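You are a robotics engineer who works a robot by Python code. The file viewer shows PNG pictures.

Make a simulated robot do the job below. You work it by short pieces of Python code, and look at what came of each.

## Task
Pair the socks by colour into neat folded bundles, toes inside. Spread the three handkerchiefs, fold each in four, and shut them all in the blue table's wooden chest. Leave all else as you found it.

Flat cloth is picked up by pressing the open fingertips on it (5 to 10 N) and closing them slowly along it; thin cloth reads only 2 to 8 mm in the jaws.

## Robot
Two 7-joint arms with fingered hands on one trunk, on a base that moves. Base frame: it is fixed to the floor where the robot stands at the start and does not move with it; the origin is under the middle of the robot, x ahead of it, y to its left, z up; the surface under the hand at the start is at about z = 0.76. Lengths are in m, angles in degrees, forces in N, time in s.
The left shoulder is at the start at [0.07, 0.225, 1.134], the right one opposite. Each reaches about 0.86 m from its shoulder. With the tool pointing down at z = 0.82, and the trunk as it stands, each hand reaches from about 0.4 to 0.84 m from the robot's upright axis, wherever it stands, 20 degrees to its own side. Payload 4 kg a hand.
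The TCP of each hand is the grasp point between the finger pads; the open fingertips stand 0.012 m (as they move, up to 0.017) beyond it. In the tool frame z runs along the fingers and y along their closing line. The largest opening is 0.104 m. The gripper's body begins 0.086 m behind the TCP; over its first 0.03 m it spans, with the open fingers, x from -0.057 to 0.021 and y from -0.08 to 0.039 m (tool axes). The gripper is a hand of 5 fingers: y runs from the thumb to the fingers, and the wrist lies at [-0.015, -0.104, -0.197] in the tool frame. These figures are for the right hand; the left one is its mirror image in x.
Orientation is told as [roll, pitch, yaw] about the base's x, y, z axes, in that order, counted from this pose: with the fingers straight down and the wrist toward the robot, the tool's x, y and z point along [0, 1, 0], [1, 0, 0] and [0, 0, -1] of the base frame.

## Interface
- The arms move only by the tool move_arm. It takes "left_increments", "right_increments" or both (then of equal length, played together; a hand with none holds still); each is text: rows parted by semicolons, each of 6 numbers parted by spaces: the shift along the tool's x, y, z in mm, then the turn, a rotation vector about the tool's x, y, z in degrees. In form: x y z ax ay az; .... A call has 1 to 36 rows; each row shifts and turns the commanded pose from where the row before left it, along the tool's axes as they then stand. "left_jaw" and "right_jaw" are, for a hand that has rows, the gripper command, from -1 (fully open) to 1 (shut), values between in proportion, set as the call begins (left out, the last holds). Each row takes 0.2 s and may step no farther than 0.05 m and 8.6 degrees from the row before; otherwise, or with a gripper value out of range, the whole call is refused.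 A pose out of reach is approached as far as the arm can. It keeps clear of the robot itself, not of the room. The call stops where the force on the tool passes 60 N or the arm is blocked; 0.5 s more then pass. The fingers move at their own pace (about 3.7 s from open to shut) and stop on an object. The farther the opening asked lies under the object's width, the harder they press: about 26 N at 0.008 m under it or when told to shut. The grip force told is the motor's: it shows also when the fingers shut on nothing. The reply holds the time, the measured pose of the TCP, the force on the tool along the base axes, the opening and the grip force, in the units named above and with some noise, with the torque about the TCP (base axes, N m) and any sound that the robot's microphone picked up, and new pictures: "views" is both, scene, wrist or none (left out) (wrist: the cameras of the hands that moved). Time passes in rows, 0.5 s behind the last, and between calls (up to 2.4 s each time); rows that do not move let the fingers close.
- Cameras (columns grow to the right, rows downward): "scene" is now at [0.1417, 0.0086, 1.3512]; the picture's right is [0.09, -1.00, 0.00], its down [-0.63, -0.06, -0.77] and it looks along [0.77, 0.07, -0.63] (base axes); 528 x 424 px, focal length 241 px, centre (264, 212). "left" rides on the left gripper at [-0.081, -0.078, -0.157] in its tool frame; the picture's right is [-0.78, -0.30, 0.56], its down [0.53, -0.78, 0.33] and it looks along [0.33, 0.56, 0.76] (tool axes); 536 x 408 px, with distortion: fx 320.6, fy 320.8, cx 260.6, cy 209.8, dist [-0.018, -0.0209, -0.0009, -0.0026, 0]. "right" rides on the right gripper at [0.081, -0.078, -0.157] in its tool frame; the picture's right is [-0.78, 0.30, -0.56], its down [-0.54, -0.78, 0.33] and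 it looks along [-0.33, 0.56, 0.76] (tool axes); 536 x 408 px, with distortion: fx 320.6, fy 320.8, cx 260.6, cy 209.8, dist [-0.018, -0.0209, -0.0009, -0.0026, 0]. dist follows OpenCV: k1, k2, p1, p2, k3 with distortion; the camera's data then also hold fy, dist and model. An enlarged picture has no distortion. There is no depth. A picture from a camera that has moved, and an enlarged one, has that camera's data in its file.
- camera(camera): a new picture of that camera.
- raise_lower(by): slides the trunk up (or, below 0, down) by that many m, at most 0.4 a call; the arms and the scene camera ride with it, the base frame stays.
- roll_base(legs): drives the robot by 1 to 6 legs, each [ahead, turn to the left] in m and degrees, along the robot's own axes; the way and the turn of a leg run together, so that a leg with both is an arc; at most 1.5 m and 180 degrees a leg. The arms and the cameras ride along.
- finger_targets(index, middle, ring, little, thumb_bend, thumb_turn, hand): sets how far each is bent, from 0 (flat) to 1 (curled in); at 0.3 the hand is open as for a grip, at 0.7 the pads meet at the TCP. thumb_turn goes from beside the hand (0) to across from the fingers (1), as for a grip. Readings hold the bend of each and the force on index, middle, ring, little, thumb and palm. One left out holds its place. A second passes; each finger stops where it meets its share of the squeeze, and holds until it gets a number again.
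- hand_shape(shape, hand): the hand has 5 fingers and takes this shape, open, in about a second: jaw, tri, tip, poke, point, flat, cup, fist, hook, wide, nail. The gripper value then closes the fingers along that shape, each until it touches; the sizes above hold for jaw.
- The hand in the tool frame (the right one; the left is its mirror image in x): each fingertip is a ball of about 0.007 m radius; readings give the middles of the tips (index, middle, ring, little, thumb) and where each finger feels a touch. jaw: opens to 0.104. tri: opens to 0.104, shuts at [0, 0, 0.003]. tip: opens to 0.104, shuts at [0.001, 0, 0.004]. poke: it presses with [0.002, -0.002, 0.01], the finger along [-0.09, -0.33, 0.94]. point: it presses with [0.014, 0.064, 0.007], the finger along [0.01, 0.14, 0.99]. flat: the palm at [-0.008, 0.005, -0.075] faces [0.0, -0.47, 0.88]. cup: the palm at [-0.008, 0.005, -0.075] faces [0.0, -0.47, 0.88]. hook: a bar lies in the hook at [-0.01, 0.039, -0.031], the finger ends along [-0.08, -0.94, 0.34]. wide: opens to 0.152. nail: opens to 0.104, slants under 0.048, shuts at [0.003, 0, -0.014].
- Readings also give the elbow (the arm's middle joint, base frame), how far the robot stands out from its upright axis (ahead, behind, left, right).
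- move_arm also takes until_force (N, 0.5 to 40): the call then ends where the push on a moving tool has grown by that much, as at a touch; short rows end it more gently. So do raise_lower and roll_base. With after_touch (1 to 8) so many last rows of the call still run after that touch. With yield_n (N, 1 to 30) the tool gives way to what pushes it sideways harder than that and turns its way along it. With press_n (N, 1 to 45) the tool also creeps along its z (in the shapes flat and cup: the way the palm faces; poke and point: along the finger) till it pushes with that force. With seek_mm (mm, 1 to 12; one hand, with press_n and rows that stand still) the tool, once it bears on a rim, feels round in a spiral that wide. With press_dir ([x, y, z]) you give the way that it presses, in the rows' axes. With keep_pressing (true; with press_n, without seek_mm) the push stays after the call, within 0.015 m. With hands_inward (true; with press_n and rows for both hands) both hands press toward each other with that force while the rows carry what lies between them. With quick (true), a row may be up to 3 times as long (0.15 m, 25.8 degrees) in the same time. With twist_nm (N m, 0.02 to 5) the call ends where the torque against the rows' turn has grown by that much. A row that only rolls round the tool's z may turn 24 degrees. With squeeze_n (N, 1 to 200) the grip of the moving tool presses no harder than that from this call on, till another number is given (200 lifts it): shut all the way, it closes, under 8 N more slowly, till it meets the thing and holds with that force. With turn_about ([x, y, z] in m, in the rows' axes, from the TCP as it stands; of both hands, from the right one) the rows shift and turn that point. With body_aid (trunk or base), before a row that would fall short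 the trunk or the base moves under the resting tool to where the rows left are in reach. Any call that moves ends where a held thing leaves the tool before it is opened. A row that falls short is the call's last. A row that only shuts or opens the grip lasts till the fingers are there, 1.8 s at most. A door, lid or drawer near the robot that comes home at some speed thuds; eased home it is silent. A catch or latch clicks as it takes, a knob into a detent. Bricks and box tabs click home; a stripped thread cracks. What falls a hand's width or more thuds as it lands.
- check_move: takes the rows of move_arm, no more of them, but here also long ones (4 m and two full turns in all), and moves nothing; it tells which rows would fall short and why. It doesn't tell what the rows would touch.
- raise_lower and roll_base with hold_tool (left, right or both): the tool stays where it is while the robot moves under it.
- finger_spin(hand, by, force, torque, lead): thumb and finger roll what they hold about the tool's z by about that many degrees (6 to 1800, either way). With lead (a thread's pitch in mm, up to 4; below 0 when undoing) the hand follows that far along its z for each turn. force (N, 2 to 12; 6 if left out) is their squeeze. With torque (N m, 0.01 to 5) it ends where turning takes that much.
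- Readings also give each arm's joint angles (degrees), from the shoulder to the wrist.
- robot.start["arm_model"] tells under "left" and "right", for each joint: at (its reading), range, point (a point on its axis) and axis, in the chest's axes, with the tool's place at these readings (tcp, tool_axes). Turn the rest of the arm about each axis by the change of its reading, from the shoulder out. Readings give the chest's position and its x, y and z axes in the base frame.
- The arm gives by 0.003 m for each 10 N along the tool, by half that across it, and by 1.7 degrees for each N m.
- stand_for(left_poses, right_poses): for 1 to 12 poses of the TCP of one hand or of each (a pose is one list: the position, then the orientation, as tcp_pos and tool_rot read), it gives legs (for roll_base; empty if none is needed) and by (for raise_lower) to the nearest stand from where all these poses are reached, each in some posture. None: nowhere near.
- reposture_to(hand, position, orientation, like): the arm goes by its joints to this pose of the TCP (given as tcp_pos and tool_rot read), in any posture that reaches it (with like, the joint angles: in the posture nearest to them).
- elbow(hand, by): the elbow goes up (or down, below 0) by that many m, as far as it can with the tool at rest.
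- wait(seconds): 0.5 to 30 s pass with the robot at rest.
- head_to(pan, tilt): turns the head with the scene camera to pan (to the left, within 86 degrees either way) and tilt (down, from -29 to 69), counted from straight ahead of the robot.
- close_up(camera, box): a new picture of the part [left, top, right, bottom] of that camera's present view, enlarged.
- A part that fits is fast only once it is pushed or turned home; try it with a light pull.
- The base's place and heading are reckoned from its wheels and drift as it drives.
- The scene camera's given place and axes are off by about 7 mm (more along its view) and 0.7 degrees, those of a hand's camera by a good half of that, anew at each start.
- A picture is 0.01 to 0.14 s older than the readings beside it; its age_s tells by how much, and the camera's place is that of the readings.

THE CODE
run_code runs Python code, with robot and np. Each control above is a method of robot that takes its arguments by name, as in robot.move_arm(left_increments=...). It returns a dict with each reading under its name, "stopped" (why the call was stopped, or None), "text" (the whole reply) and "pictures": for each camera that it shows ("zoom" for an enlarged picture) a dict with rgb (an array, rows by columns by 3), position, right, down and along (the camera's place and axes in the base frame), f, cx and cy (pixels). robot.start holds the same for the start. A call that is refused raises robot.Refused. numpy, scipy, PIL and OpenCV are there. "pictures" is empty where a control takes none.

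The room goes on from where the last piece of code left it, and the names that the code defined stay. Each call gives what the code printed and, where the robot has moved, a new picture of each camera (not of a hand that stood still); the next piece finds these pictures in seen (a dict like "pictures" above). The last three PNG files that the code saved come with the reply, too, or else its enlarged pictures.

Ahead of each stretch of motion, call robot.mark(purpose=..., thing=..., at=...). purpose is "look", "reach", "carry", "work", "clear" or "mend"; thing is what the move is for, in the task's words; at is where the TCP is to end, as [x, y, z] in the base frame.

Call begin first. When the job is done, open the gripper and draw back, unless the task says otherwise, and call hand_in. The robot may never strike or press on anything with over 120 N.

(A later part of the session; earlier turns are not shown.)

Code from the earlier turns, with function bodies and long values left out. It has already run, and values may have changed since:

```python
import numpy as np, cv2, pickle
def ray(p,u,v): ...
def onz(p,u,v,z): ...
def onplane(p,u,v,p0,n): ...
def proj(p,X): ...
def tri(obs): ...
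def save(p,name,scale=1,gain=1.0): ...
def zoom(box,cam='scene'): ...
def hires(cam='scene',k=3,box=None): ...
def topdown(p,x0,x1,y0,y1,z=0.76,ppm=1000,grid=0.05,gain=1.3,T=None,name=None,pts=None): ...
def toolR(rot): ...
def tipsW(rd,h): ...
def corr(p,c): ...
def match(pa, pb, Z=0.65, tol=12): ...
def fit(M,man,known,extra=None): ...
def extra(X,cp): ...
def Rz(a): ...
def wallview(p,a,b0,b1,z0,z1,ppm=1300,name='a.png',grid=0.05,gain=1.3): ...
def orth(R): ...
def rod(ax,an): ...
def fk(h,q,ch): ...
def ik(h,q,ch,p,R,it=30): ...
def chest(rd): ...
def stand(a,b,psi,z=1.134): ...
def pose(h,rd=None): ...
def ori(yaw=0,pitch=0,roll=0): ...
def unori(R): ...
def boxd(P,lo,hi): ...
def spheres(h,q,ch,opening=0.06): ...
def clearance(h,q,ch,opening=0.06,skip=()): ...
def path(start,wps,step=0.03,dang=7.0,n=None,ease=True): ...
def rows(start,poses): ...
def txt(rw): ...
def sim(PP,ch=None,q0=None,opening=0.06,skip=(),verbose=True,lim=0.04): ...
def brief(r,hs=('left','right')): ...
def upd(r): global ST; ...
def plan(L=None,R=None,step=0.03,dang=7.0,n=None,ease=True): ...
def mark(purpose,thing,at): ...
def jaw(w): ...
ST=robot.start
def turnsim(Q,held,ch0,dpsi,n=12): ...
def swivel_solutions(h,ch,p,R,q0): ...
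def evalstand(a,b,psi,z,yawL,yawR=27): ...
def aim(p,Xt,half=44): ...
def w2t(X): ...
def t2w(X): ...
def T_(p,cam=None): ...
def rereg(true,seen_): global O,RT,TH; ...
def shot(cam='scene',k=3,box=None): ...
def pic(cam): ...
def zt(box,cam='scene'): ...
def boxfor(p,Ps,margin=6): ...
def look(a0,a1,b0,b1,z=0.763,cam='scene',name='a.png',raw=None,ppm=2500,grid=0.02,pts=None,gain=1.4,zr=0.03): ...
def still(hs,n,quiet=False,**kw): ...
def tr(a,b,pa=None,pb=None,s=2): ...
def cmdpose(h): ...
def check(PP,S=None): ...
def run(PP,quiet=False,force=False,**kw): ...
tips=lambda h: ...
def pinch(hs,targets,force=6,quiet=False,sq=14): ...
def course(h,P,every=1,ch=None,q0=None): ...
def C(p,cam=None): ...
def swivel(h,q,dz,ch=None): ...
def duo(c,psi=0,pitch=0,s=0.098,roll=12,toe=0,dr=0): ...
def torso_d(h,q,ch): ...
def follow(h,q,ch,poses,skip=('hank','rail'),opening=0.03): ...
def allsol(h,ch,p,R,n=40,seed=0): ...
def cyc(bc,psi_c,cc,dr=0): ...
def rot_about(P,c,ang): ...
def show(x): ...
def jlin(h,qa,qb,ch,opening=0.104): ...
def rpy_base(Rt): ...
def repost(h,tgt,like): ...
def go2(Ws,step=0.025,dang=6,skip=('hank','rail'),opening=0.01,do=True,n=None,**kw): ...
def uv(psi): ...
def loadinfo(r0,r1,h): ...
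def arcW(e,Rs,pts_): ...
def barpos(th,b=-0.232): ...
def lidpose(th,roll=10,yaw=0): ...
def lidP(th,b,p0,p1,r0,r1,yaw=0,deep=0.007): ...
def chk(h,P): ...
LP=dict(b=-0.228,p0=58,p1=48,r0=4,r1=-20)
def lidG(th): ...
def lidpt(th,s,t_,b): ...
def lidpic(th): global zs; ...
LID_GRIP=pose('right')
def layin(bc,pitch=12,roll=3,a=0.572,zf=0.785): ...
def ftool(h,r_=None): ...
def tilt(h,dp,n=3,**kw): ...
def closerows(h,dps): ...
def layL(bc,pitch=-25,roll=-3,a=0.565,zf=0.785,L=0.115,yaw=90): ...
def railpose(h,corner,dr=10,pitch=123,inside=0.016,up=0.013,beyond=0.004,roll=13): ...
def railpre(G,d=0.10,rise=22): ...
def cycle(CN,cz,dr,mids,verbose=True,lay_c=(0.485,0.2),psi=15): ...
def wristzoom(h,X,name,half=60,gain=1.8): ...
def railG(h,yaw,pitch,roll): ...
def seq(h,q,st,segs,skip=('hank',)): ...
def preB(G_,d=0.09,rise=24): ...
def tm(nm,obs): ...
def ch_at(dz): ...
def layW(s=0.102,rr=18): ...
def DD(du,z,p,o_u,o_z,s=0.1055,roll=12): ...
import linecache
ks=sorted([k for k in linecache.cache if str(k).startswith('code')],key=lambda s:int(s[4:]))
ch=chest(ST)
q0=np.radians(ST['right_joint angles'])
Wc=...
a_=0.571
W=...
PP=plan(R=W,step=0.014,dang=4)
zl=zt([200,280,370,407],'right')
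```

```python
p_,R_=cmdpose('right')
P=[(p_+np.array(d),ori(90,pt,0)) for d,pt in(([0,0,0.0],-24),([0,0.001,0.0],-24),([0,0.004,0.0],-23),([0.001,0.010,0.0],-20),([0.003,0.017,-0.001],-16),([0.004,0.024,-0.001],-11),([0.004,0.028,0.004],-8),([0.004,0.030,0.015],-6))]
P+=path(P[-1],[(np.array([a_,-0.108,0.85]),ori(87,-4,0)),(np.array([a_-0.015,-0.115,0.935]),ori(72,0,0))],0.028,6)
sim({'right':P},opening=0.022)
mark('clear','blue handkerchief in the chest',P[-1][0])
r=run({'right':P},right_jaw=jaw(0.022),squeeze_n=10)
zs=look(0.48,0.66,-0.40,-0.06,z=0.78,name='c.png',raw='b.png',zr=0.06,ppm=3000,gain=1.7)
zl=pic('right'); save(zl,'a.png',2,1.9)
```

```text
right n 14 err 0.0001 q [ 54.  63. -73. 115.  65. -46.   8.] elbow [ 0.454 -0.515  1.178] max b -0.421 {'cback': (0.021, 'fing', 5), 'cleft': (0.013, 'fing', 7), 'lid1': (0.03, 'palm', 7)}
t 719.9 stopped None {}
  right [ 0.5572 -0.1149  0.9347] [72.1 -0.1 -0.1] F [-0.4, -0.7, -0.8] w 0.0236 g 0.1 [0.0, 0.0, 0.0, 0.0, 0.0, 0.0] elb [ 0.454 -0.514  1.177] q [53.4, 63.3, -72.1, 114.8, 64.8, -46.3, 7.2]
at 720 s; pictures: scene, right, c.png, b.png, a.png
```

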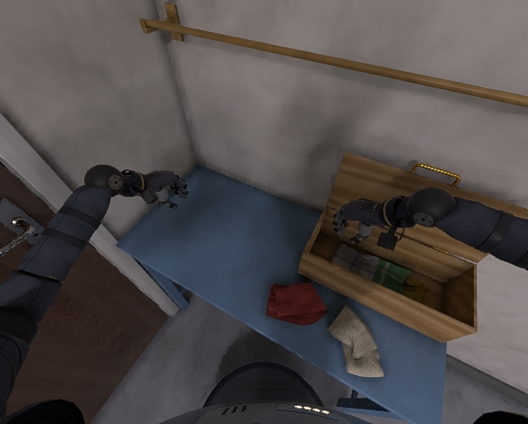

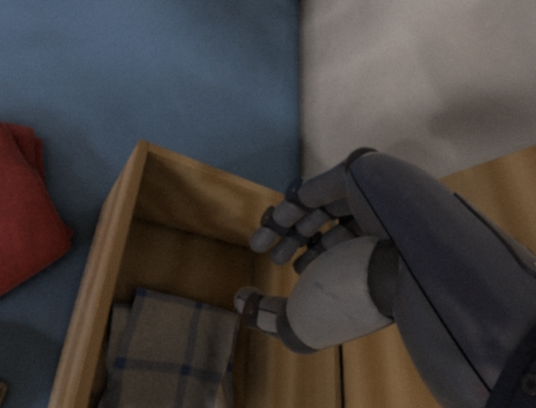

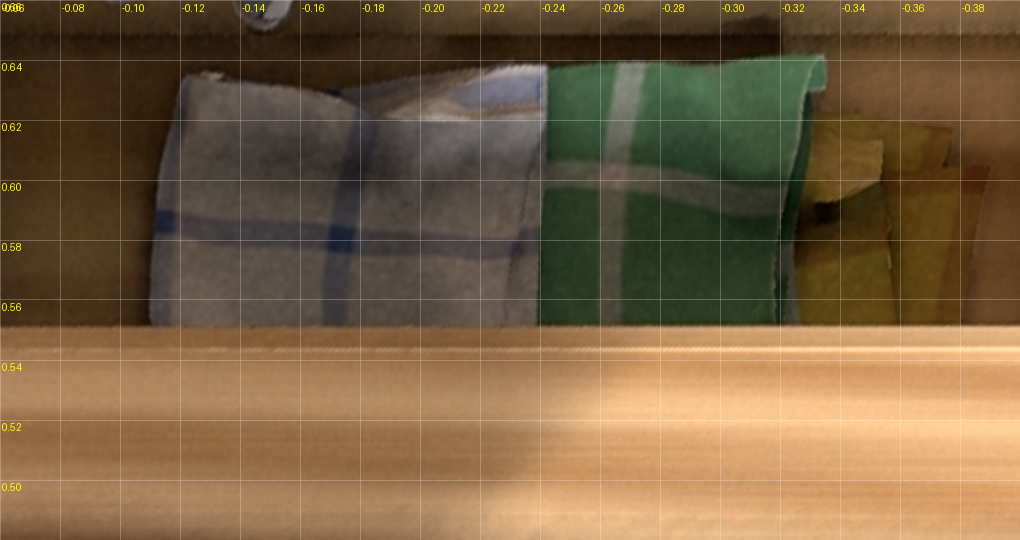

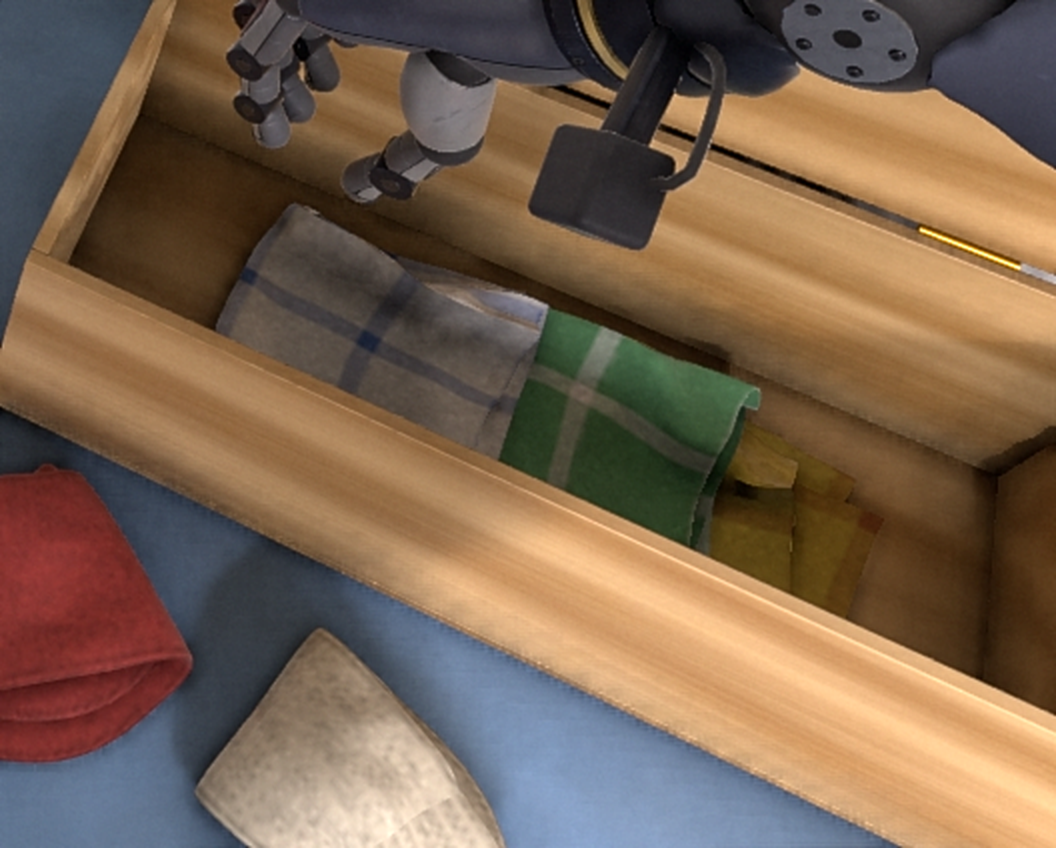

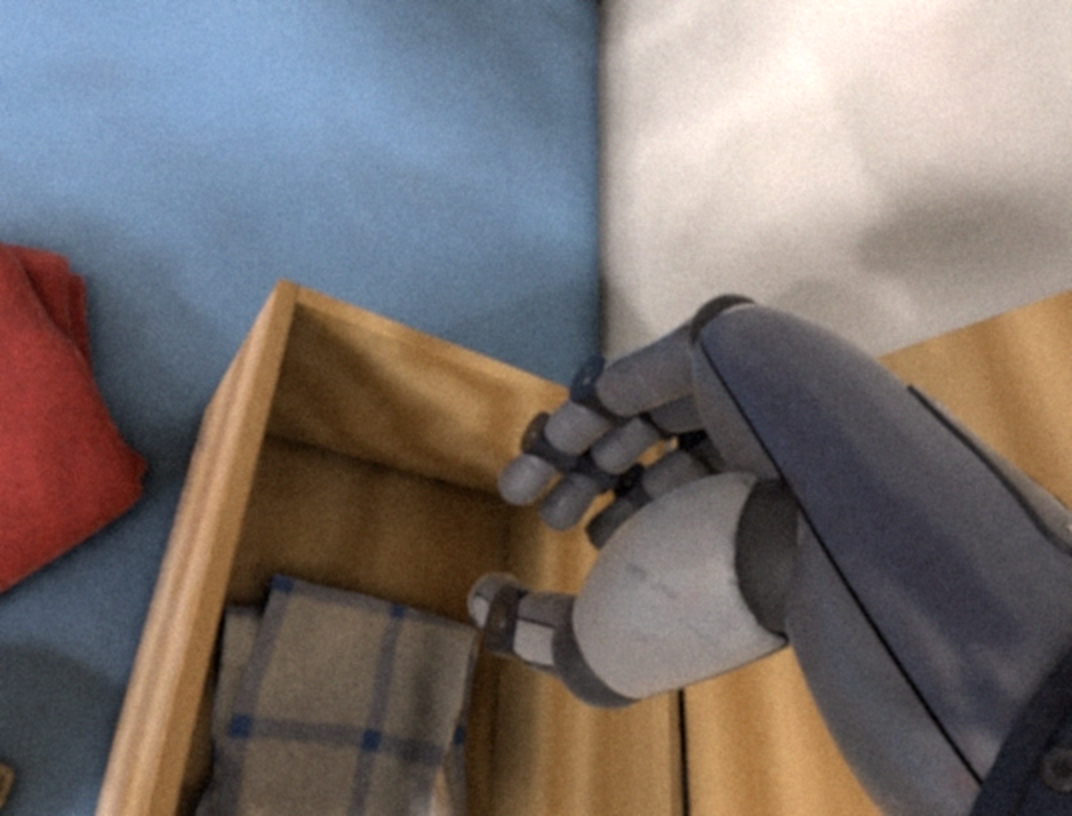

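```python
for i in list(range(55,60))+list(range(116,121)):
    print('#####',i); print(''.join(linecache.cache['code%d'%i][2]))
zs=look(0.27,0.49,-0.36,0.06,z=0.778,name='a.png',raw='b.png',zr=0.02,ppm=2500,gain=1.5)
```

```text
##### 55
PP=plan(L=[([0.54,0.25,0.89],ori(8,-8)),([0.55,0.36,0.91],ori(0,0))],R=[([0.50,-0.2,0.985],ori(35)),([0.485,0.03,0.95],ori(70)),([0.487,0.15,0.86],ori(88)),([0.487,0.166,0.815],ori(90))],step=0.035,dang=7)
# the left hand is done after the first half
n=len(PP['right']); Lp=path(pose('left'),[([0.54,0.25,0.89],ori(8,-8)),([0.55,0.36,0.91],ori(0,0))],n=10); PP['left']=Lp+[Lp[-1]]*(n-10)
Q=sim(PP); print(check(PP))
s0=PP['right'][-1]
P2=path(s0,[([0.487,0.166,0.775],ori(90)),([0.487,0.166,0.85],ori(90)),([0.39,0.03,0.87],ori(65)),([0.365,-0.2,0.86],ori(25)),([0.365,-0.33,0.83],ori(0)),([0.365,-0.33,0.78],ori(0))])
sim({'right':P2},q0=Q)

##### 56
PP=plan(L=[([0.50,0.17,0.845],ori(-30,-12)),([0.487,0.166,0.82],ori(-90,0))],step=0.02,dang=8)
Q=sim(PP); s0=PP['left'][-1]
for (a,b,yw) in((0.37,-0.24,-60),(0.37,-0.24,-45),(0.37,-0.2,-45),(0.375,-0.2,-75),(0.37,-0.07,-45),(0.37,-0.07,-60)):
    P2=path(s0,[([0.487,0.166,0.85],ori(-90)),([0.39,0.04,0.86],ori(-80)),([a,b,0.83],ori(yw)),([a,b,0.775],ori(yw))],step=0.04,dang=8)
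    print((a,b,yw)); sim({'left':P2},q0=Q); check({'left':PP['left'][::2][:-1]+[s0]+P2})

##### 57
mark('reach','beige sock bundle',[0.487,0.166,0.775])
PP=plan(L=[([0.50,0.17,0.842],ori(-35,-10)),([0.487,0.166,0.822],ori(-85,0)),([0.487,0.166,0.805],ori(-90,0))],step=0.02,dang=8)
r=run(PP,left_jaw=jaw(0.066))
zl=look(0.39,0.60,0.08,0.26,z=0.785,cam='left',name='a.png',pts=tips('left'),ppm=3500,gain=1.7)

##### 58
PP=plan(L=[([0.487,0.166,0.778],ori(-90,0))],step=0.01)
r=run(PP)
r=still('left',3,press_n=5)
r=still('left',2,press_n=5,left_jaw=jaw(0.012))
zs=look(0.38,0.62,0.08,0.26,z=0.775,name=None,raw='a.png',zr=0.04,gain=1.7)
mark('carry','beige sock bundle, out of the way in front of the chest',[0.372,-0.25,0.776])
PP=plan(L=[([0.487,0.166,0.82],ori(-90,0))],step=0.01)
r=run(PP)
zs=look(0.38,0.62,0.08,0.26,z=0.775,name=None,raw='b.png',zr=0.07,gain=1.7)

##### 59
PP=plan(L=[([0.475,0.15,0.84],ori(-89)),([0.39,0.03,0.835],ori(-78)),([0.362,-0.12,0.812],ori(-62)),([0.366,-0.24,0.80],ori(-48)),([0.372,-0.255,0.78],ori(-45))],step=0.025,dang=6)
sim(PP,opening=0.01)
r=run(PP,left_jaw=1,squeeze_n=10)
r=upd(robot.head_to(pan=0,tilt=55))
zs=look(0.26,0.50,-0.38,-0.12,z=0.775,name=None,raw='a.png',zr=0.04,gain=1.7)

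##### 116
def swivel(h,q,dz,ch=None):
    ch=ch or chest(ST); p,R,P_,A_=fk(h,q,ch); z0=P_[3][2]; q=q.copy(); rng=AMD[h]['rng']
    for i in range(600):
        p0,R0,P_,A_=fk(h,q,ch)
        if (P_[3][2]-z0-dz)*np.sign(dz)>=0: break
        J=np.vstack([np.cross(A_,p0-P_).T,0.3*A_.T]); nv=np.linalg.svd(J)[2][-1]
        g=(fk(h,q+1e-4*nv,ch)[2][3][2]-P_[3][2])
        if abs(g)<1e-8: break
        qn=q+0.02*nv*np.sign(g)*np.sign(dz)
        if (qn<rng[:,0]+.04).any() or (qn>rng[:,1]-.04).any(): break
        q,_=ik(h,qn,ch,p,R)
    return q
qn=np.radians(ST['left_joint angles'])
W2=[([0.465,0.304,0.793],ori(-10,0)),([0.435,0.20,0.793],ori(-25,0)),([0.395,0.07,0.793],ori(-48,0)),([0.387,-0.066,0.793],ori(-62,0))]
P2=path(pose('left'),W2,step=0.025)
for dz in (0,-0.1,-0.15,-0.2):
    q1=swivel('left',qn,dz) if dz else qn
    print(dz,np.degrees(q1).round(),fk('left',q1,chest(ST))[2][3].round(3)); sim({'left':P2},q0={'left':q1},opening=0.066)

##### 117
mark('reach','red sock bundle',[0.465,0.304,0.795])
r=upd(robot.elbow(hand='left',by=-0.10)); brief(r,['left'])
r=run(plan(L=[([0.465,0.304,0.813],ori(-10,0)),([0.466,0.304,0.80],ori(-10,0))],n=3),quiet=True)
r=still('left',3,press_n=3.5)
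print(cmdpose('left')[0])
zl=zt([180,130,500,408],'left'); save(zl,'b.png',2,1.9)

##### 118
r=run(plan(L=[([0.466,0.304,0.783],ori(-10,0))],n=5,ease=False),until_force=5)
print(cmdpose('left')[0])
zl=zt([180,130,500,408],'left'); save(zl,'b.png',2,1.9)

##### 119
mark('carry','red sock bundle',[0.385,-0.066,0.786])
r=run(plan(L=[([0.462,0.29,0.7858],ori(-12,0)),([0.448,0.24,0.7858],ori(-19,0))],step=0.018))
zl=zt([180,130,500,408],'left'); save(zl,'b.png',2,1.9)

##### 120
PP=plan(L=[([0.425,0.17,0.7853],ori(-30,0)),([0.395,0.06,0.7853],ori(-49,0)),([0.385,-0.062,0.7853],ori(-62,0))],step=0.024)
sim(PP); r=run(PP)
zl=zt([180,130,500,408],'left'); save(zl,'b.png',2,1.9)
at 720 s; pictures: a.png, b.png
```

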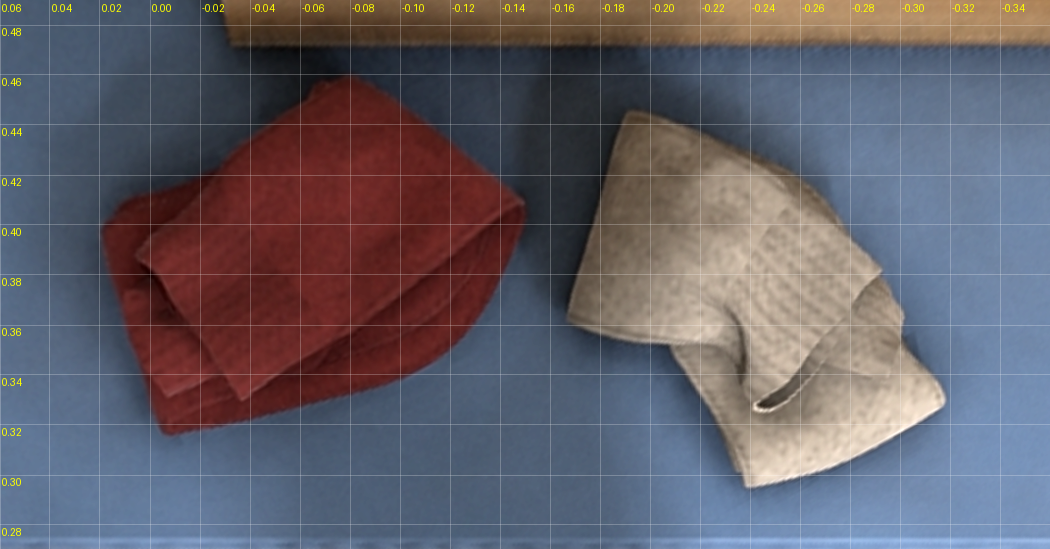

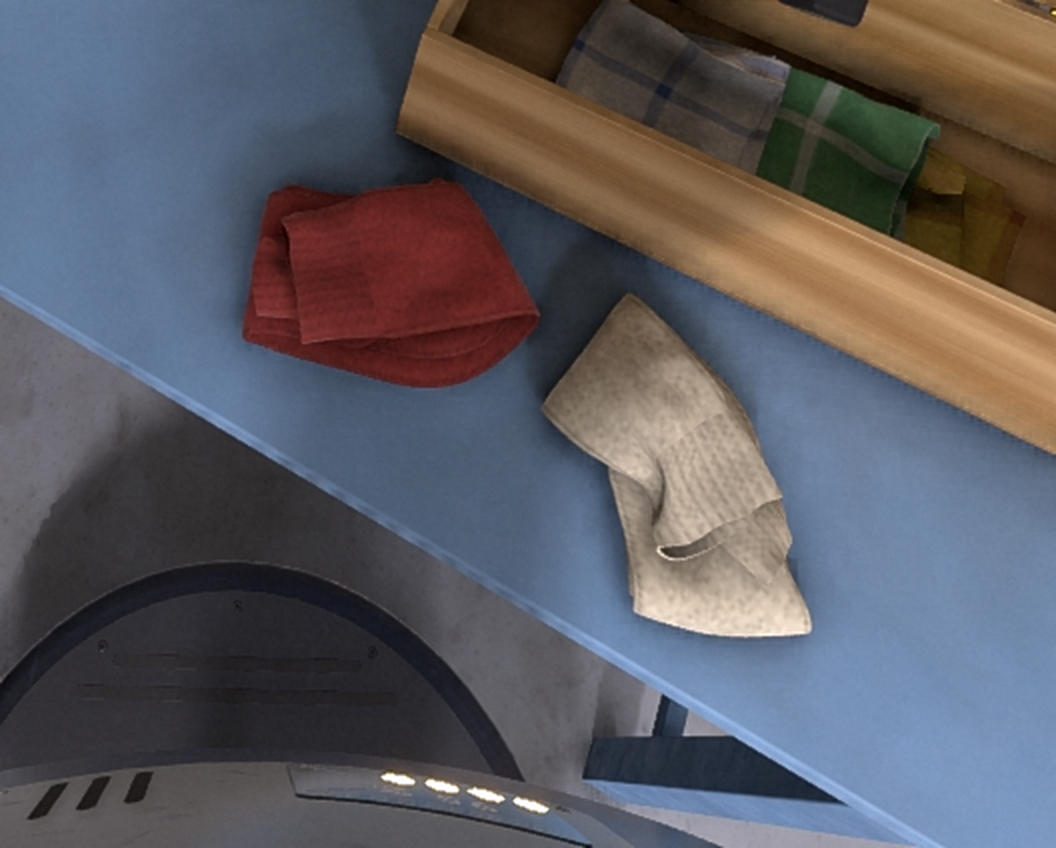

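```python
ch=chest(ST); qR=np.radians(ST['right_joint angles']); qL=np.radians(ST['left_joint angles'])
def trial(h,q,st,G,yaw,T,pitch=0,tp=3,op=0.07,via=None):
    Rg_=ori(yaw,pitch,0); G=np.array(G); T=np.array(T)
    P1=path(st,([via] if via else [])+[(G+[0.01,0,0.10],Rg_),(G,Rg_)],0.03,6); x=follow(h,q,ch,P1,skip=(),opening=op); print(' reach',len(P1),show(x))
    P2=path(P1[-1],[(G+[0.0,0,0.09],Rg_),(np.array([G[0]+0.05,(2*G[1]+T[1])/3,0.955]),ori(yaw*0.6,tp,0)),(np.array([T[0]-0.01,T[1],0.955]),ori(0,tp,0)),(T+[0,0,0.08],ori(0,tp,0)),(T,ori(0,tp,0))],0.03,6); y=follow(h,x['Q'][-1],ch,P2,skip=(),opening=0.012); print(' carry',len(P2),show(y))
    print('   open',{k:(round(float(d_),3),n_) for k,(d_,n_) in clearance(h,y['Q'][-1],ch,op).items() if d_<0.04})
    P3=path(P2[-1],[(T+[-0.005,0,0.14],ori(0,tp,0))],0.03,6); z=follow(h,y['Q'][-1],ch,P3,skip=(),opening=op)
    return z['Q'][-1],P3[-1]
print('right red -> left slot'); q1,s1=trial('right',qR,pose('right'),[0.385,-0.063,0.776],26,[0.582,-0.155,0.79],via=(np.array([0.46,-0.085,0.935]),ori(45,0,0)))
print('right beige -> right slot'); q2,s2=trial('right',q1,s1,[0.372,-0.243,0.776],-45,[0.582,-0.325,0.80],via=(np.array([0.46,-0.2,0.935]),ori(-20,0,0)))
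print('right beige pitch 8'); q2,s2=trial('right',q1,s1,[0.372,-0.243,0.776],-40,[0.582,-0.325,0.80],pitch=4,via=(np.array([0.46,-0.2,0.935]),ori(-20,0,0)))
print('right red -> right slot'); q1b,s1b=trial('right',qR,pose('right'),[0.385,-0.063,0.776],26,[0.582,-0.325,0.80],via=(np.array([0.46,-0.085,0.935]),ori(45,0,0)))
print('left beige -> left slot'); q3,s3=trial('left',qL,pose('left'),[0.372,-0.243,0.776],-45,[0.582,-0.155,0.79],via=(np.array([0.39,0.05,0.90]),ori(-30,0,0)))
```

```text
right red -> left slot
 reach 13 ({'err': 0.0001, 'margin': 8, 'jm': (4, 6), 'cl': (0.02, 'cfront', 'tip', 6), 'torso': 0.097}, array([ 26.,  34., -85., 117.,  -8., -82.,  88.]))
 carry 19 ({'err': 0.0002, 'margin': 3, 'jm': (4, 6), 'cl': (0.011, 'cfront', 'wrist', 18), 'torso': 0.097}, array([ 27.,  46., -65., 105.,   3., -76.,  91.]))
   open {'cfront': (0.011, 'wrist'), 'cback': (0.018, 'fing'), 'cleft': (0.039, 'cam')}
right beige -> right slot
 reach 13 ({'err': 0.0168, 'margin': 1, 'jm': (6, 7), 'cl': (0.028, 'cfront', 'tip', 5), 'torso': 0.086}, array([  44.,   41., -111.,  123.,   24., -110.,  171.]))
 carry 19 ({'err': 0.0489, 'margin': 1, 'jm': (6, 1), 'cl': (0.015, 'cfront', 'palm', 18), 'torso': 0.086}, array([  67.,   73., -123.,  113.,    2.,  -55.,  120.]))
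   open {'cfront': (0.015, 'palm'), 'cback': (0.018, 'fing')}
right beige pitch 8
 reach 13 ({'err': 0.0236, 'margin': 1, 'jm': (4, 6), 'cl': (0.029, 'cfront', 'tip', 5), 'torso': 0.071}, array([  46.,   38., -116.,  122.,   22., -113.,  171.]))
 carry 19 ({'err': 0.0523, 'margin': 1, 'jm': (6, 0), 'cl': (0.015, 'cfront', 'palm', 18), 'torso': 0.073}, array([  69.,   72., -125.,  113.,    2.,  -55.,  121.]))
   open {'cfront': (0.015, 'palm'), 'cback': (0.018, 'fing')}
right red -> right slot
 reach 13 ({'err': 0.0001, 'margin': 8, 'jm': (4, 6), 'cl': (0.02, 'cfront', 'tip', 6), 'torso': 0.097}, array([ 26.,  34., -85., 117.,  -8., -82.,  88.]))
 carry 22 ({'err': 0.0261, 'margin': 1, 'jm': (4, 6), 'cl': (0.015, 'cfront', 'palm', 21), 'torso': 0.097}, array([ 16.,  73., -63., 113.,   3., -56., 101.]))
   open {'cfront': (0.015, 'palm'), 'cback': (0.018, 'fing')}
left beige -> left slot
 reach 25 ({'err': 0.0001, 'margin': 14, 'jm': (2, 20), 'cl': (0.028, 'cfront', 'fing', 22), 'torso': 0.03}, array([ 15.,  -6., -75.,  87.,  11., -60.,   5.]))
 carry 19 ({'err': 0.0001, 'margin': 2, 'jm': (2, 18), 'cl': (0.011, 'cfront', 'wrist', 18), 'torso': 0.031}, array([ 35., -21., -67.,  51.,  -4., -54.,  48.]))
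   open {'cfront': (0.011, 'wrist'), 'cback': (0.018, 'fing')}
at 720 s; pictures: none, as the robot has not moved
```

```python
print(ST['trunk travel left (down, up)'])
ch0=chest(ST)
def trial2(h,q,st,G,yaw,T,chx,pitch=0,tp=3,ty=0,op=0.07,via=None,cp=-12,roll=0,quiet=False):
    Rg_=ori(yaw,pitch,roll); G=np.array(G); T=np.array(T)
    P1=path(st,([via] if via else [])+[(G+[0.012,0,0.09],ori(yaw,pitch+cp/2,roll)),(G,Rg_)],0.03,6); x=follow(h,q,chx,P1,skip=(),opening=op); print(' reach',len(P1),show(x))
    P2=path(P1[-1],[(G+[0.005,0,0.08],ori(yaw,pitch+cp/2,roll)),(np.array([G[0]+0.06,(2*G[1]+T[1])/3,0.95]),ori(yaw*0.6+ty*0.4,cp,0)),(np.array([T[0]-0.012,T[1],0.95]),ori(ty,0,0)),(T+[0,0,0.08],ori(ty,tp,0)),(T,ori(ty,tp,0))],0.03,6); y=follow(h,x['Q'][-1],chx,P2,skip=(),opening=0.012); print(' carry',len(P2),show(y))
    print('   open',{k:(round(float(d_),3),n_) for k,(d_,n_) in clearance(h,y['Q'][-1],chx,op).items() if d_<0.04})
    P3=path(P2[-1],[(T+[-0.005,0,0.14],ori(ty,0,0))],0.03,6); z=follow(h,y['Q'][-1],chx,P3,skip=(),opening=op)
    return z['Q'][-1],P3[-1]
for dz in (0,0.08):
    chx=(ch0[0]+[0,0,dz],ch0[1]); q,e=ik('right',qR,chx,*pose('right'),100)
    print('== dz',dz)
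    print('right red -> left slot'); q1,s1=trial2('right',q,pose('right'),[0.385,-0.063,0.776],26,[0.583,-0.155,0.79],chx,tp=1,via=(np.array([0.46,-0.085,0.935]),ori(45,-8,0)))
    for yw in (-20,-32,-45):
        print('right beige -> right slot',yw); trial2('right',q1,s1,[0.372,-0.243,0.776],yw,[0.583,-0.325,0.80],chx,tp=1,ty=5,via=(np.array([0.46,-0.2,0.935]),ori(-10,-14,0)),cp=-16)
    print('right red -> right slot'); trial2('right',q,pose('right'),[0.385,-0.063,0.776],26,[0.583,-0.325,0.80],chx,tp=1,via=(np.array([0.46,-0.085,0.935]),ori(45,-8,0)),cp=-16)
    q,e=ik('left',qL,chx,*pose('left'),100)
    print('left beige -> left slot'); trial2('left',q,pose('left'),[0.372,-0.243,0.776],-45,[0.583,-0.15,0.79],chx,tp=1,ty=-8,cp=0,via=(np.array([0.39,0.05,0.90]),ori(-30,0,0)))
```

```text
[-0.766, 0.174]
== dz 0
right red -> left slot
 reach 12 ({'err': 0.0001, 'margin': 12, 'jm': (4, 5), 'cl': (0.009, 'cfront', 'tip', 6), 'torso': 0.097}, array([ 30.,  34., -90., 117.,  -7., -83.,  92.]))
 carry 18 ({'err': 0.0, 'margin': 10, 'jm': (4, 5), 'cl': (0.016, 'cfront', 'wrist', 17), 'torso': 0.101}, array([ 33.,  47., -71., 105.,   8., -75.,  94.]))
   open {'cfront': (0.016, 'wrist'), 'cback': (0.015, 'fing')}
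right beige -> right slot -20
 reach 12 ({'err': 0.0136, 'margin': 1, 'jm': (4, 5), 'cl': (0.012, 'cfront', 'tip', 5), 'torso': 0.076}, array([  12.,   49.,  -82.,  127.,  -10., -103.,  128.]))
 carry 18 ({'err': 0.0353, 'margin': 1, 'jm': (4, 3), 'cl': (0.021, 'cback', 'fing', 17), 'torso': 0.082}, array([ 13.,  74., -59., 112.,   7., -50.,  94.]))
   open {'cfront': (0.022, 'palm'), 'cback': (0.011, 'fing'), 'lid1': (0.039, 'fing')}
right beige -> right slot -32
 reach 13 ({'err': 0.0069, 'margin': 1, 'jm': (4, 6), 'cl': (0.015, 'cfront', 'tip', 6), 'torso': 0.078}, array([  18.,   46.,  -85.,  125.,   -2., -110.,  140.]))
 carry 18 ({'err': 0.0321, 'margin': 1, 'jm': (4, 3), 'cl': (0.021, 'cback', 'fing', 17), 'torso': 0.083}, array([ 17.,  75., -63., 112.,   7., -50.,  95.]))
   open {'cfront': (0.022, 'palm'), 'cback': (0.011, 'fing'), 'lid1': (0.039, 'fing')}
right beige -> right slot -45
 reach 15 ({'err': 0.0043, 'margin': 1, 'jm': (4, 6), 'cl': (0.018, 'cfront', 'tip', 6), 'torso': 0.086}, array([  36.,   43., -103.,  123.,   19., -112.,  165.]))
 carry 19 ({'err': 0.0269, 'margin': 1, 'jm': (4, 4), 'cl': (0.021, 'cback', 'fing', 18), 'torso': 0.091}, array([ 37.,  76., -86., 112.,   5., -50., 102.]))
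   open {'cfront': (0.022, 'palm'), 'cback': (0.011, 'fing'), 'lid1': (0.039, 'fing')}
right red -> right slot
 reach 12 ({'err': 0.0002, 'margin': 12, 'jm': (4, 5), 'cl': (0.008, 'cfront', 'tip', 6), 'torso': 0.097}, array([ 30.,  34., -90., 117.,  -7., -83.,  92.]))
 carry 21 ({'err': 0.0, 'margin': 6, 'jm': (4, 9), 'cl': (0.02, 'cfront', 'palm', 20), 'torso': 0.103}, array([ 22.,  74., -69., 113.,   7., -55., 100.]))
   open {'cfront': (0.02, 'palm'), 'cback': (0.015, 'fing')}
left beige -> left slot
 reach 25 ({'err': 0.0002, 'margin': 14, 'jm': (2, 20), 'cl': (0.026, 'cfront', 'fing', 22), 'torso': 0.029}, array([ 15.,  -6., -75.,  87.,  10., -60.,   5.]))
 carry 18 ({'err': 0.0, 'margin': 2, 'jm': (2, 11), 'cl': (0.017, 'cfront', 'wrist', 17), 'torso': 0.031}, array([ 33., -21., -60.,  51.,   0., -52.,  31.]))
   open {'cfront': (0.017, 'wrist'), 'cback': (0.009, 'fing'), 'lid1': (0.039, 'palm')}
== dz 0.08
right red -> left slot
 reach 12 ({'err': 0.0002, 'margin': 21, 'jm': (4, 5), 'cl': (0.009, 'cfront', 'tip', 6), 'torso': 0.097}, array([ 19.,  30., -82., 101., -15., -70.,  89.]))
 carry 18 ({'err': 0.0, 'margin': 19, 'jm': (4, 6), 'cl': (0.016, 'cfront', 'wrist', 17), 'torso': 0.101}, array([ 23.,  39., -65.,  90.,  -1., -65.,  92.]))
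   open {'cfront': (0.016, 'wrist'), 'cback': (0.015, 'fing')}
right beige -> right slot -20
 reach 12 ({'err': 0.0, 'margin': 10, 'jm': (4, 6), 'cl': (0.016, 'cfront', 'tip', 5), 'torso': 0.076}, array([  1.,  43., -72., 111., -18., -90., 125.]))
 carry 18 ({'err': 0.0, 'margin': 4, 'jm': (4, 5), 'cl': (0.021, 'cback', 'fing', 17), 'torso': 0.082}, array([  8.,  63., -56.,  98.,  -2., -44.,  94.]))
   open {'cfront': (0.022, 'palm'), 'cback': (0.011, 'fing'), 'lid1': (0.039, 'fing')}
right beige -> right slot -32
 reach 13 ({'err': 0.0, 'margin': 11, 'jm': (4, 6), 'cl': (0.019, 'cfront', 'tip', 5), 'torso': 0.078}, array([  2.,  40., -71., 109., -13., -97., 132.]))
 carry 18 ({'err': 0.0, 'margin': 5, 'jm': (4, 5), 'cl': (0.021, 'cback', 'fing', 17), 'torso': 0.083}, array([  6.,  63., -55.,  98.,  -1., -44.,  93.]))
   open {'cfront': (0.022, 'palm'), 'cback': (0.011, 'fing'), 'lid1': (0.039, 'fing')}
right beige -> right slot -45
 reach 15 ({'err': 0.0, 'margin': 6, 'jm': (6, 9), 'cl': (0.019, 'cfront', 'tip', 6), 'torso': 0.086}, array([   3.,   36.,  -67.,  107.,   -8., -103.,  140.]))
 carry 19 ({'err': 0.0001, 'margin': 5, 'jm': (4, 6), 'cl': (0.021, 'cback', 'fing', 18), 'torso': 0.091}, array([  5.,  62., -52.,  98.,  -1., -44.,  92.]))
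   open {'cfront': (0.022, 'palm'), 'cback': (0.011, 'fing'), 'lid1': (0.039, 'fing')}
right red -> right slot
 reach 12 ({'err': 0.0002, 'margin': 21, 'jm': (4, 5), 'cl': (0.008, 'cfront', 'tip', 6), 'torso': 0.097}, array([ 19.,  30., -82., 101., -15., -70.,  89.]))
 carry 21 ({'err': 0.0, 'margin': 14, 'jm': (4, 9), 'cl': (0.02, 'cfront', 'palm', 20), 'torso': 0.103}, array([ 11.,  63., -60.,  98.,  -1., -49.,  99.]))
   open {'cfront': (0.02, 'palm'), 'cback': (0.015, 'fing')}
left beige -> left slot
 reach 25 ({'err': 0.0002, 'margin': 14, 'jm': (2, 20), 'cl': (0.026, 'cfront', 'fing', 22), 'torso': 0.003}, array([  9.,  -9., -69.,  71.,   8., -46.,  -5.]))
 carry 18 ({'err': 0.0175, 'margin': 1, 'jm': (2, 16), 'cl': (0.012, 'cfront', 'palm', 17), 'torso': 0.004}, array([ 40., -22., -84.,  32.,  12., -35.,  48.]))
   open {'cfront': (0.012, 'palm'), 'cback': (0.017, 'fing'), 'cleft': (0.039, 'palm')}
at 720 s; pictures: none, as the robot has not moved
```

```python
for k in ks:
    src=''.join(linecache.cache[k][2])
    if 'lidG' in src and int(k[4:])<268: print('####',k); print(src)
print(LP, LID_GRIP[0], unori(LID_GRIP[1]))
for th in (0,20,40,60,80,100): print(th,lidG(th)[0].round(4),unori(lidG(th)[1]))
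```

```text
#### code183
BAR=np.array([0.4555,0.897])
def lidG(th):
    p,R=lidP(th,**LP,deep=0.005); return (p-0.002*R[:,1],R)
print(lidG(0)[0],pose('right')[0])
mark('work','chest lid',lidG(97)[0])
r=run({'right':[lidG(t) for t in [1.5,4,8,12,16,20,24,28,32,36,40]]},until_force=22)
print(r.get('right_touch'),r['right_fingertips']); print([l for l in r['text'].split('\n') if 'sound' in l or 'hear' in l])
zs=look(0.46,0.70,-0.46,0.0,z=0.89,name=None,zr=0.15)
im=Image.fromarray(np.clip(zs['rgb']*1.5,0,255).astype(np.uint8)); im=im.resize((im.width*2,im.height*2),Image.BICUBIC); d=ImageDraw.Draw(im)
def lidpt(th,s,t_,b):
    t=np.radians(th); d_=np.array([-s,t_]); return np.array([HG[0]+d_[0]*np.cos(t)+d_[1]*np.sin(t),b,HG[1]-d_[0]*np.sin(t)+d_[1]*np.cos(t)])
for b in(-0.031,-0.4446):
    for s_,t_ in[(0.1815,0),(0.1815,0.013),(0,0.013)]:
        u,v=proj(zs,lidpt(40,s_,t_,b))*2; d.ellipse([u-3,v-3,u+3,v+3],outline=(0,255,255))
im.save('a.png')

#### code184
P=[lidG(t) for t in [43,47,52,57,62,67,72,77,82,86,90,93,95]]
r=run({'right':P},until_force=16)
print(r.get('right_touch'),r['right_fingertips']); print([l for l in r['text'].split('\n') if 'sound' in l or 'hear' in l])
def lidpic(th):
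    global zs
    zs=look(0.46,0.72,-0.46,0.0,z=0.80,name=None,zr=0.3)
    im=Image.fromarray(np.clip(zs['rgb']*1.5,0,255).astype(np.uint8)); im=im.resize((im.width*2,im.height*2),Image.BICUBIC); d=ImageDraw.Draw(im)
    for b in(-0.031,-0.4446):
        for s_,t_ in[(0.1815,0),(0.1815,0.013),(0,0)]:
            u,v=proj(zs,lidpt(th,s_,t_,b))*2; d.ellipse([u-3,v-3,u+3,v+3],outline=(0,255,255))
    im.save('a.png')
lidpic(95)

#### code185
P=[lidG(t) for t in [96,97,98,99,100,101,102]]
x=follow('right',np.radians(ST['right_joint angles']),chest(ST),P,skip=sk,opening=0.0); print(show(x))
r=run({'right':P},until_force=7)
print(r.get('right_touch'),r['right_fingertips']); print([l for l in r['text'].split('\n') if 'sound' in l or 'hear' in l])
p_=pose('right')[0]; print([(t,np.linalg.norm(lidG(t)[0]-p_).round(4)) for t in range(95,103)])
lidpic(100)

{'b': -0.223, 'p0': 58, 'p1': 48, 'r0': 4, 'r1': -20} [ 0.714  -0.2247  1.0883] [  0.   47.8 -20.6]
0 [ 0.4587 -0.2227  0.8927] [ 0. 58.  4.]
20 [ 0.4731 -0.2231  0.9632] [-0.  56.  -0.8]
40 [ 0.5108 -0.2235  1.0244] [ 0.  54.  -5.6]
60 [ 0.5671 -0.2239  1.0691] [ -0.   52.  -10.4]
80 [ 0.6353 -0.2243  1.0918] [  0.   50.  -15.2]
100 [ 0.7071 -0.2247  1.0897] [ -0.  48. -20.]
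at 720 s; pictures: none, as the robot has not moved
```

```python
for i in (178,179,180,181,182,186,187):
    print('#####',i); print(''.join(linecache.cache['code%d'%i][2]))
lidk=('lid1','lid2','lid3','lid4')
for dz in (0.0,0.08,0.12):
    chx=(ch0[0]+[0,0,dz],ch0[1]); q,e=ik('right',qR,chx,*pose('right'),100)
    print('== dz',dz)
    q1,s1=trial2('right',q,pose('right'),[0.385,-0.063,0.776],26,[0.583,-0.155,0.79],chx,tp=1,via=(np.array([0.45,-0.085,0.935]),ori(45,-8,0)))
    q2,s2=trial2('right',q1,s1,[0.372,-0.243,0.776],-40,[0.583,-0.325,0.80],chx,tp=1,ty=2,via=(np.array([0.45,-0.2,0.935]),ori(-10,-14,0)),cp=-16)
    G=lidG(100)
    P=path(s2,[(np.array([0.60,-0.28,1.02]),ori(0,22,-10)),(G[0]-0.05*G[1][:,2],G[1]),G],0.03,6); x=follow('right',q2,chx,P,skip=(),opening=0.028); print(' to handle',show(x))
    P=[lidG(t) for t in range(100,-1,-4)]; y=follow('right',x['Q'][-1],chx,P,skip=lidk+('wall',),opening=0.01); print(' arc',show(y))
```

```text
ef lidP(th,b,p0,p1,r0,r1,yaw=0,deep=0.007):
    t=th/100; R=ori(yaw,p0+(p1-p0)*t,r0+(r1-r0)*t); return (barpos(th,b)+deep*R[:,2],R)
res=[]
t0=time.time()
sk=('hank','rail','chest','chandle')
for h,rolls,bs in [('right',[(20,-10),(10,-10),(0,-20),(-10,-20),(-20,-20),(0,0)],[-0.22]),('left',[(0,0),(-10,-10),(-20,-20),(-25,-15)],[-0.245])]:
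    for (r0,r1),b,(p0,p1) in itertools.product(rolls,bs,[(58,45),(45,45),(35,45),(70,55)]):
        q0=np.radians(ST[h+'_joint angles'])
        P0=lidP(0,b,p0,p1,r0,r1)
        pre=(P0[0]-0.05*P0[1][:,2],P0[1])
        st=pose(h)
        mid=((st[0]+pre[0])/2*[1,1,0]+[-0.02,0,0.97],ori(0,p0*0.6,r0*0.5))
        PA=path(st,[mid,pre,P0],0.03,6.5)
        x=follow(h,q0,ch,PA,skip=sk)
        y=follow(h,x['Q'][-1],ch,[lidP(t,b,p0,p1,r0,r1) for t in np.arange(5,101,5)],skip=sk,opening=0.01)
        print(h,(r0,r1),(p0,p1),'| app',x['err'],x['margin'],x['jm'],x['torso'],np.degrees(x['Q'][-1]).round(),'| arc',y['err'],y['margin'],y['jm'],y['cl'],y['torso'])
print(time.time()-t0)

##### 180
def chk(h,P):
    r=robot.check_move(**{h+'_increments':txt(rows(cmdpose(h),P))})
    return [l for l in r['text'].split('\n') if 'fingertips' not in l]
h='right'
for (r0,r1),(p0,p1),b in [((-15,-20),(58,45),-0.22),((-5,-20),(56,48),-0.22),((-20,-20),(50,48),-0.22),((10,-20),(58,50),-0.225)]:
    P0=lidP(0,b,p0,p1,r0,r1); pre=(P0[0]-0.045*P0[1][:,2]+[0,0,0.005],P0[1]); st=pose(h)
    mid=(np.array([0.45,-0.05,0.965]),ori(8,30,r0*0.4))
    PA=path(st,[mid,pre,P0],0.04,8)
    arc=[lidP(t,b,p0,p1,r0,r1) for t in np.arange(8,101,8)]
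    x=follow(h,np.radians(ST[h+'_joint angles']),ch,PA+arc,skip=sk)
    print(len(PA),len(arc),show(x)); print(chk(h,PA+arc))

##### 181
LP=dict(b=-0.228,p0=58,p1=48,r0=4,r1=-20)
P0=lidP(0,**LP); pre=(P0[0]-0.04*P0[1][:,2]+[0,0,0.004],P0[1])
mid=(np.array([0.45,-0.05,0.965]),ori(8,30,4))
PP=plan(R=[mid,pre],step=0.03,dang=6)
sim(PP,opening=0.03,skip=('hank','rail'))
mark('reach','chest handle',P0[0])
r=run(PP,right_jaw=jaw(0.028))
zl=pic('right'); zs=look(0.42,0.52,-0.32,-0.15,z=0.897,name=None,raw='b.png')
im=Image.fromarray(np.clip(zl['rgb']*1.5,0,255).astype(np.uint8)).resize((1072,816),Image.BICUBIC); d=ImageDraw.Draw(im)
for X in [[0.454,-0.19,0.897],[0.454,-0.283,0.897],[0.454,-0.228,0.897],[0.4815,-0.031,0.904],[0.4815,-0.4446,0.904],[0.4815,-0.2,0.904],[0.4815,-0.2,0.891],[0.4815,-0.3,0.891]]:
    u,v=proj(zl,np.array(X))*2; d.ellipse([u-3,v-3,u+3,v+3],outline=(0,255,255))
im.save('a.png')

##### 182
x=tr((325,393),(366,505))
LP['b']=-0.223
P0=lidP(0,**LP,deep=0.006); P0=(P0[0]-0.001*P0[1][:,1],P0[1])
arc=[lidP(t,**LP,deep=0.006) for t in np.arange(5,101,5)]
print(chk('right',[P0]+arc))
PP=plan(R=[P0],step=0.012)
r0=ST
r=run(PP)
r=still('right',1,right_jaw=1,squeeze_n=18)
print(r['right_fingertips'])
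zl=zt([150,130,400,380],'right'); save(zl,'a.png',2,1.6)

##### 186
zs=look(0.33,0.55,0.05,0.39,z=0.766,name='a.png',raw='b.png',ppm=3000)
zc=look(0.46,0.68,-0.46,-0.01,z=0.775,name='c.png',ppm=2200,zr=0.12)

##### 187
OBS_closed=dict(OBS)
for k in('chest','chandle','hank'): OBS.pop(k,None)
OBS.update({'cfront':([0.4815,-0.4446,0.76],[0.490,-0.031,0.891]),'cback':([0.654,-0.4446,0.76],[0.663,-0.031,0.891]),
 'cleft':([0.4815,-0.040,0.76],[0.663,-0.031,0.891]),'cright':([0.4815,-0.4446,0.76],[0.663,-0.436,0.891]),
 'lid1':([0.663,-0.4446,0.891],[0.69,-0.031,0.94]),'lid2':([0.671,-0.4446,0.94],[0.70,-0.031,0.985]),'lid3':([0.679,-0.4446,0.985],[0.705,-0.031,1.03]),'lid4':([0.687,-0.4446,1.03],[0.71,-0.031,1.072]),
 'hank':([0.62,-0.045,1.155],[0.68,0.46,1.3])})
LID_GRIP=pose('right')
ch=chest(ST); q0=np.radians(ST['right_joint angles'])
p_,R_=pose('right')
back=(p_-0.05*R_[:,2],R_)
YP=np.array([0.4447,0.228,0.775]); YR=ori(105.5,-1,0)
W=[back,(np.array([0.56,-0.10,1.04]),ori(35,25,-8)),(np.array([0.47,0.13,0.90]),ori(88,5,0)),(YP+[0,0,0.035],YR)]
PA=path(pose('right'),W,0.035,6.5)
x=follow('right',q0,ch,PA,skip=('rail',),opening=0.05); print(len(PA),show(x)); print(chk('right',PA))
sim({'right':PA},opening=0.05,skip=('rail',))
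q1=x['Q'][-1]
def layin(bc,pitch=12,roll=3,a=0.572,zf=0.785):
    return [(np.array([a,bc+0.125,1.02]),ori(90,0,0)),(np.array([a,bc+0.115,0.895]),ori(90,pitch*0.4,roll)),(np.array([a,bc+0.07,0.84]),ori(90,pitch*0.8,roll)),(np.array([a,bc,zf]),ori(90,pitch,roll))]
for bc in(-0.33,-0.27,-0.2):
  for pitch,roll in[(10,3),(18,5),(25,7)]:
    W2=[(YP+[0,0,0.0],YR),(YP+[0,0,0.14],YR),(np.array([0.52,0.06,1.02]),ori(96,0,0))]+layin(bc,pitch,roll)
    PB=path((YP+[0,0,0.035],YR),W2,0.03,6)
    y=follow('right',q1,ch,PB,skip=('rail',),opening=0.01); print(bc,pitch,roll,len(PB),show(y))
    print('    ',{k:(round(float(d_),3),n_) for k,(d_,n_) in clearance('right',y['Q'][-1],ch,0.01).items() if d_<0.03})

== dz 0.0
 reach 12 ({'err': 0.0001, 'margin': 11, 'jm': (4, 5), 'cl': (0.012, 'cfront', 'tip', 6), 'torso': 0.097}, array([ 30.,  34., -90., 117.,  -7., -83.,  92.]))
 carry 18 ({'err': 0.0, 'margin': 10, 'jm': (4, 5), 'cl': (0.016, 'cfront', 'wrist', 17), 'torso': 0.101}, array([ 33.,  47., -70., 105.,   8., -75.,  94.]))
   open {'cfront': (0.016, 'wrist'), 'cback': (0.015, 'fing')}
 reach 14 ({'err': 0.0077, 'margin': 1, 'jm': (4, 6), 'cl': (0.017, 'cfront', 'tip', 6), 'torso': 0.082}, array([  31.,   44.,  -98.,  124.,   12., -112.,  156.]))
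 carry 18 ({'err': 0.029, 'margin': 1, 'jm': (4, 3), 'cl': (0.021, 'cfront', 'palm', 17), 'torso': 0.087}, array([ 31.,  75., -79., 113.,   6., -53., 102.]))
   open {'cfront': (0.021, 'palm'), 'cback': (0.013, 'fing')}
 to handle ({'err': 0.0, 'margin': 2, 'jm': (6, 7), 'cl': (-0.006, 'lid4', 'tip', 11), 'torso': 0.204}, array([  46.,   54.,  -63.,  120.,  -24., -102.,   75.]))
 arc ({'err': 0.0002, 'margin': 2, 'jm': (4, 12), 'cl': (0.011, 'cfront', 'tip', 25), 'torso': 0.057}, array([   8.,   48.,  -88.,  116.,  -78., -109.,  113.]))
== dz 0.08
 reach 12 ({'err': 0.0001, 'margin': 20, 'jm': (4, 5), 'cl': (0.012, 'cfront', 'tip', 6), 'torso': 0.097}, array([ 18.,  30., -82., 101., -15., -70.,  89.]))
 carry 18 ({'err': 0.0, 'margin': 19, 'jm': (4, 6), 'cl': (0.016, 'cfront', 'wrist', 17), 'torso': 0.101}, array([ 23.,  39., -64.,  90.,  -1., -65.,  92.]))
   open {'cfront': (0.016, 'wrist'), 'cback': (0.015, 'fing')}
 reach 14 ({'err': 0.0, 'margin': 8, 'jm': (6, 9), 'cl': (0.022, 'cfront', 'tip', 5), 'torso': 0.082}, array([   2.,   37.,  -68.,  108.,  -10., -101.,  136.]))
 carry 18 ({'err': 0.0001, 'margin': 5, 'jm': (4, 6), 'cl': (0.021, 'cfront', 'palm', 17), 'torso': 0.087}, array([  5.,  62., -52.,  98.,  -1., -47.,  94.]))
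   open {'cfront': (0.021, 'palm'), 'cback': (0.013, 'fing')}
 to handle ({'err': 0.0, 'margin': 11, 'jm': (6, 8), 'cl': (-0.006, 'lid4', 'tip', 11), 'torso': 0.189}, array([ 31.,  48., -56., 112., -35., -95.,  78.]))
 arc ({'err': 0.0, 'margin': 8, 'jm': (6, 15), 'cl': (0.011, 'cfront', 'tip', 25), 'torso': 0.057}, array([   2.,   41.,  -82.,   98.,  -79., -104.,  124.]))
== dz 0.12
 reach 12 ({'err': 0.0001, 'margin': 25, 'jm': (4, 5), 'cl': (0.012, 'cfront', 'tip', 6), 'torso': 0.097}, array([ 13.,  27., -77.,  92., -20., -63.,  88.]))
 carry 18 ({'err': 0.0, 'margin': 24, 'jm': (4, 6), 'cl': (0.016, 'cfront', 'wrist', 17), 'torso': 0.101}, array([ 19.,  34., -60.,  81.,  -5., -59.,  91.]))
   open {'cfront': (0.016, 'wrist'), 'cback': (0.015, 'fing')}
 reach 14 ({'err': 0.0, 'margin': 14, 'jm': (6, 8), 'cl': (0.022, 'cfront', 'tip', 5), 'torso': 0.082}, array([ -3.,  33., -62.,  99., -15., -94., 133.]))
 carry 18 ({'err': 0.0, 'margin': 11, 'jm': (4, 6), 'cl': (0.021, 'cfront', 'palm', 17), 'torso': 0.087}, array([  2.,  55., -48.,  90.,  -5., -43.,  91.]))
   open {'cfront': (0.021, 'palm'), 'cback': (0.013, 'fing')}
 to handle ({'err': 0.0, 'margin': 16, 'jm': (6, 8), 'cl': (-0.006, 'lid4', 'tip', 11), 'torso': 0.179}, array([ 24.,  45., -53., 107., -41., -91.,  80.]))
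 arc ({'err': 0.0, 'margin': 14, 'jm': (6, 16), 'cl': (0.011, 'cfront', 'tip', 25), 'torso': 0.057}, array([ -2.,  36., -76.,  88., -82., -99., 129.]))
at 720 s; pictures: none, as the robot has not moved
```

```python
GRED=np.array([0.385,-0.064,0.776])
mark('reach','red sock bundle',GRED)
r=upd(robot.raise_lower(by=0.12,hold_tool='right')); brief(r); ch=chest(ST); print(ch[0])
W=[(np.array([0.47,-0.09,0.937]),ori(48,-6,0)),(np.array([0.395,-0.068,0.895]),ori(29,-4,0)),(GRED+[0,0,0.05],ori(25,0,0))]
PP=plan(R=W,step=0.028,dang=6); sim(PP,opening=0.072)
print(show(follow('right',np.radians(ST['right_joint angles']),ch,PP['right'],skip=(),opening=0.072)))
r=run(PP,right_jaw=jaw(0.072))
T=tips('right')
zr_=pic('right'); topdown(zr_,0.29,0.48,-0.17,0.04,z=0.78,name='a.png',ppm=4000,grid=0.02,pts=T+[pose('right')[0]],gain=1.7)
save(zr_,'b.png',2,1.6)
```

```text
t 722.2 stopped None {}
  left [0.45   0.365  1.0345] [-0.1  7.9 -4.8] F [-2.1, -2.1, -1.8] w 0.0243 g 0.1 [0.0, 0.1, 0.0, 0.0, 0.0, 0.0] elb [0.022 0.32  1.167] q [26.3, 39.1, -20.7, 88.5, 58.7, -58.4, -13.4]
  right [ 0.5572 -0.1153  0.9342] [72.3 -0.2 -0.1] F [0.2, -0.1, -0.4] w 0.0236 g 0.2 [0.0, 0.0, 0.0, 0.1, 0.0, 0.1] elb [ 0.449 -0.491  1.251] q [44.3, 56.1, -78.2, 101.0, 56.3, -32.5, 4.8]
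[ 0.0375 -0.1531  1.3918]
right n 11 err 0.0002 q [ 14.  30. -76. 103. -17. -71.  85.] elbow [ 0.338 -0.418  1.106] max b -0.418 {'cfront': (0.02, 'tip', 6), 'cleft': (0.028, 'tip', 5)}
({'err': 0.0002, 'margin': 25, 'jm': (4, 5), 'cl': (0.02, 'cfront', 'tip', 6), 'torso': 0.096}, array([ 14.,  30., -76., 103., -17., -71.,  85.]))
t 724.8 stopped None {}
  right [ 0.3852 -0.0625  0.8258] [24.7 -0.2  0.3] F [0.7, -2.0, 1.0] w 0.0718 g 0.2 [0.1, 0.0, 0.0, 0.1, 0.1, 0.2] elb [ 0.337 -0.418  1.106] q [14.1, 29.8, -75.5, 103.0, -16.2, -70.8, 84.9]
at 725 s; pictures: scene, right, left, a.png, b.png
```

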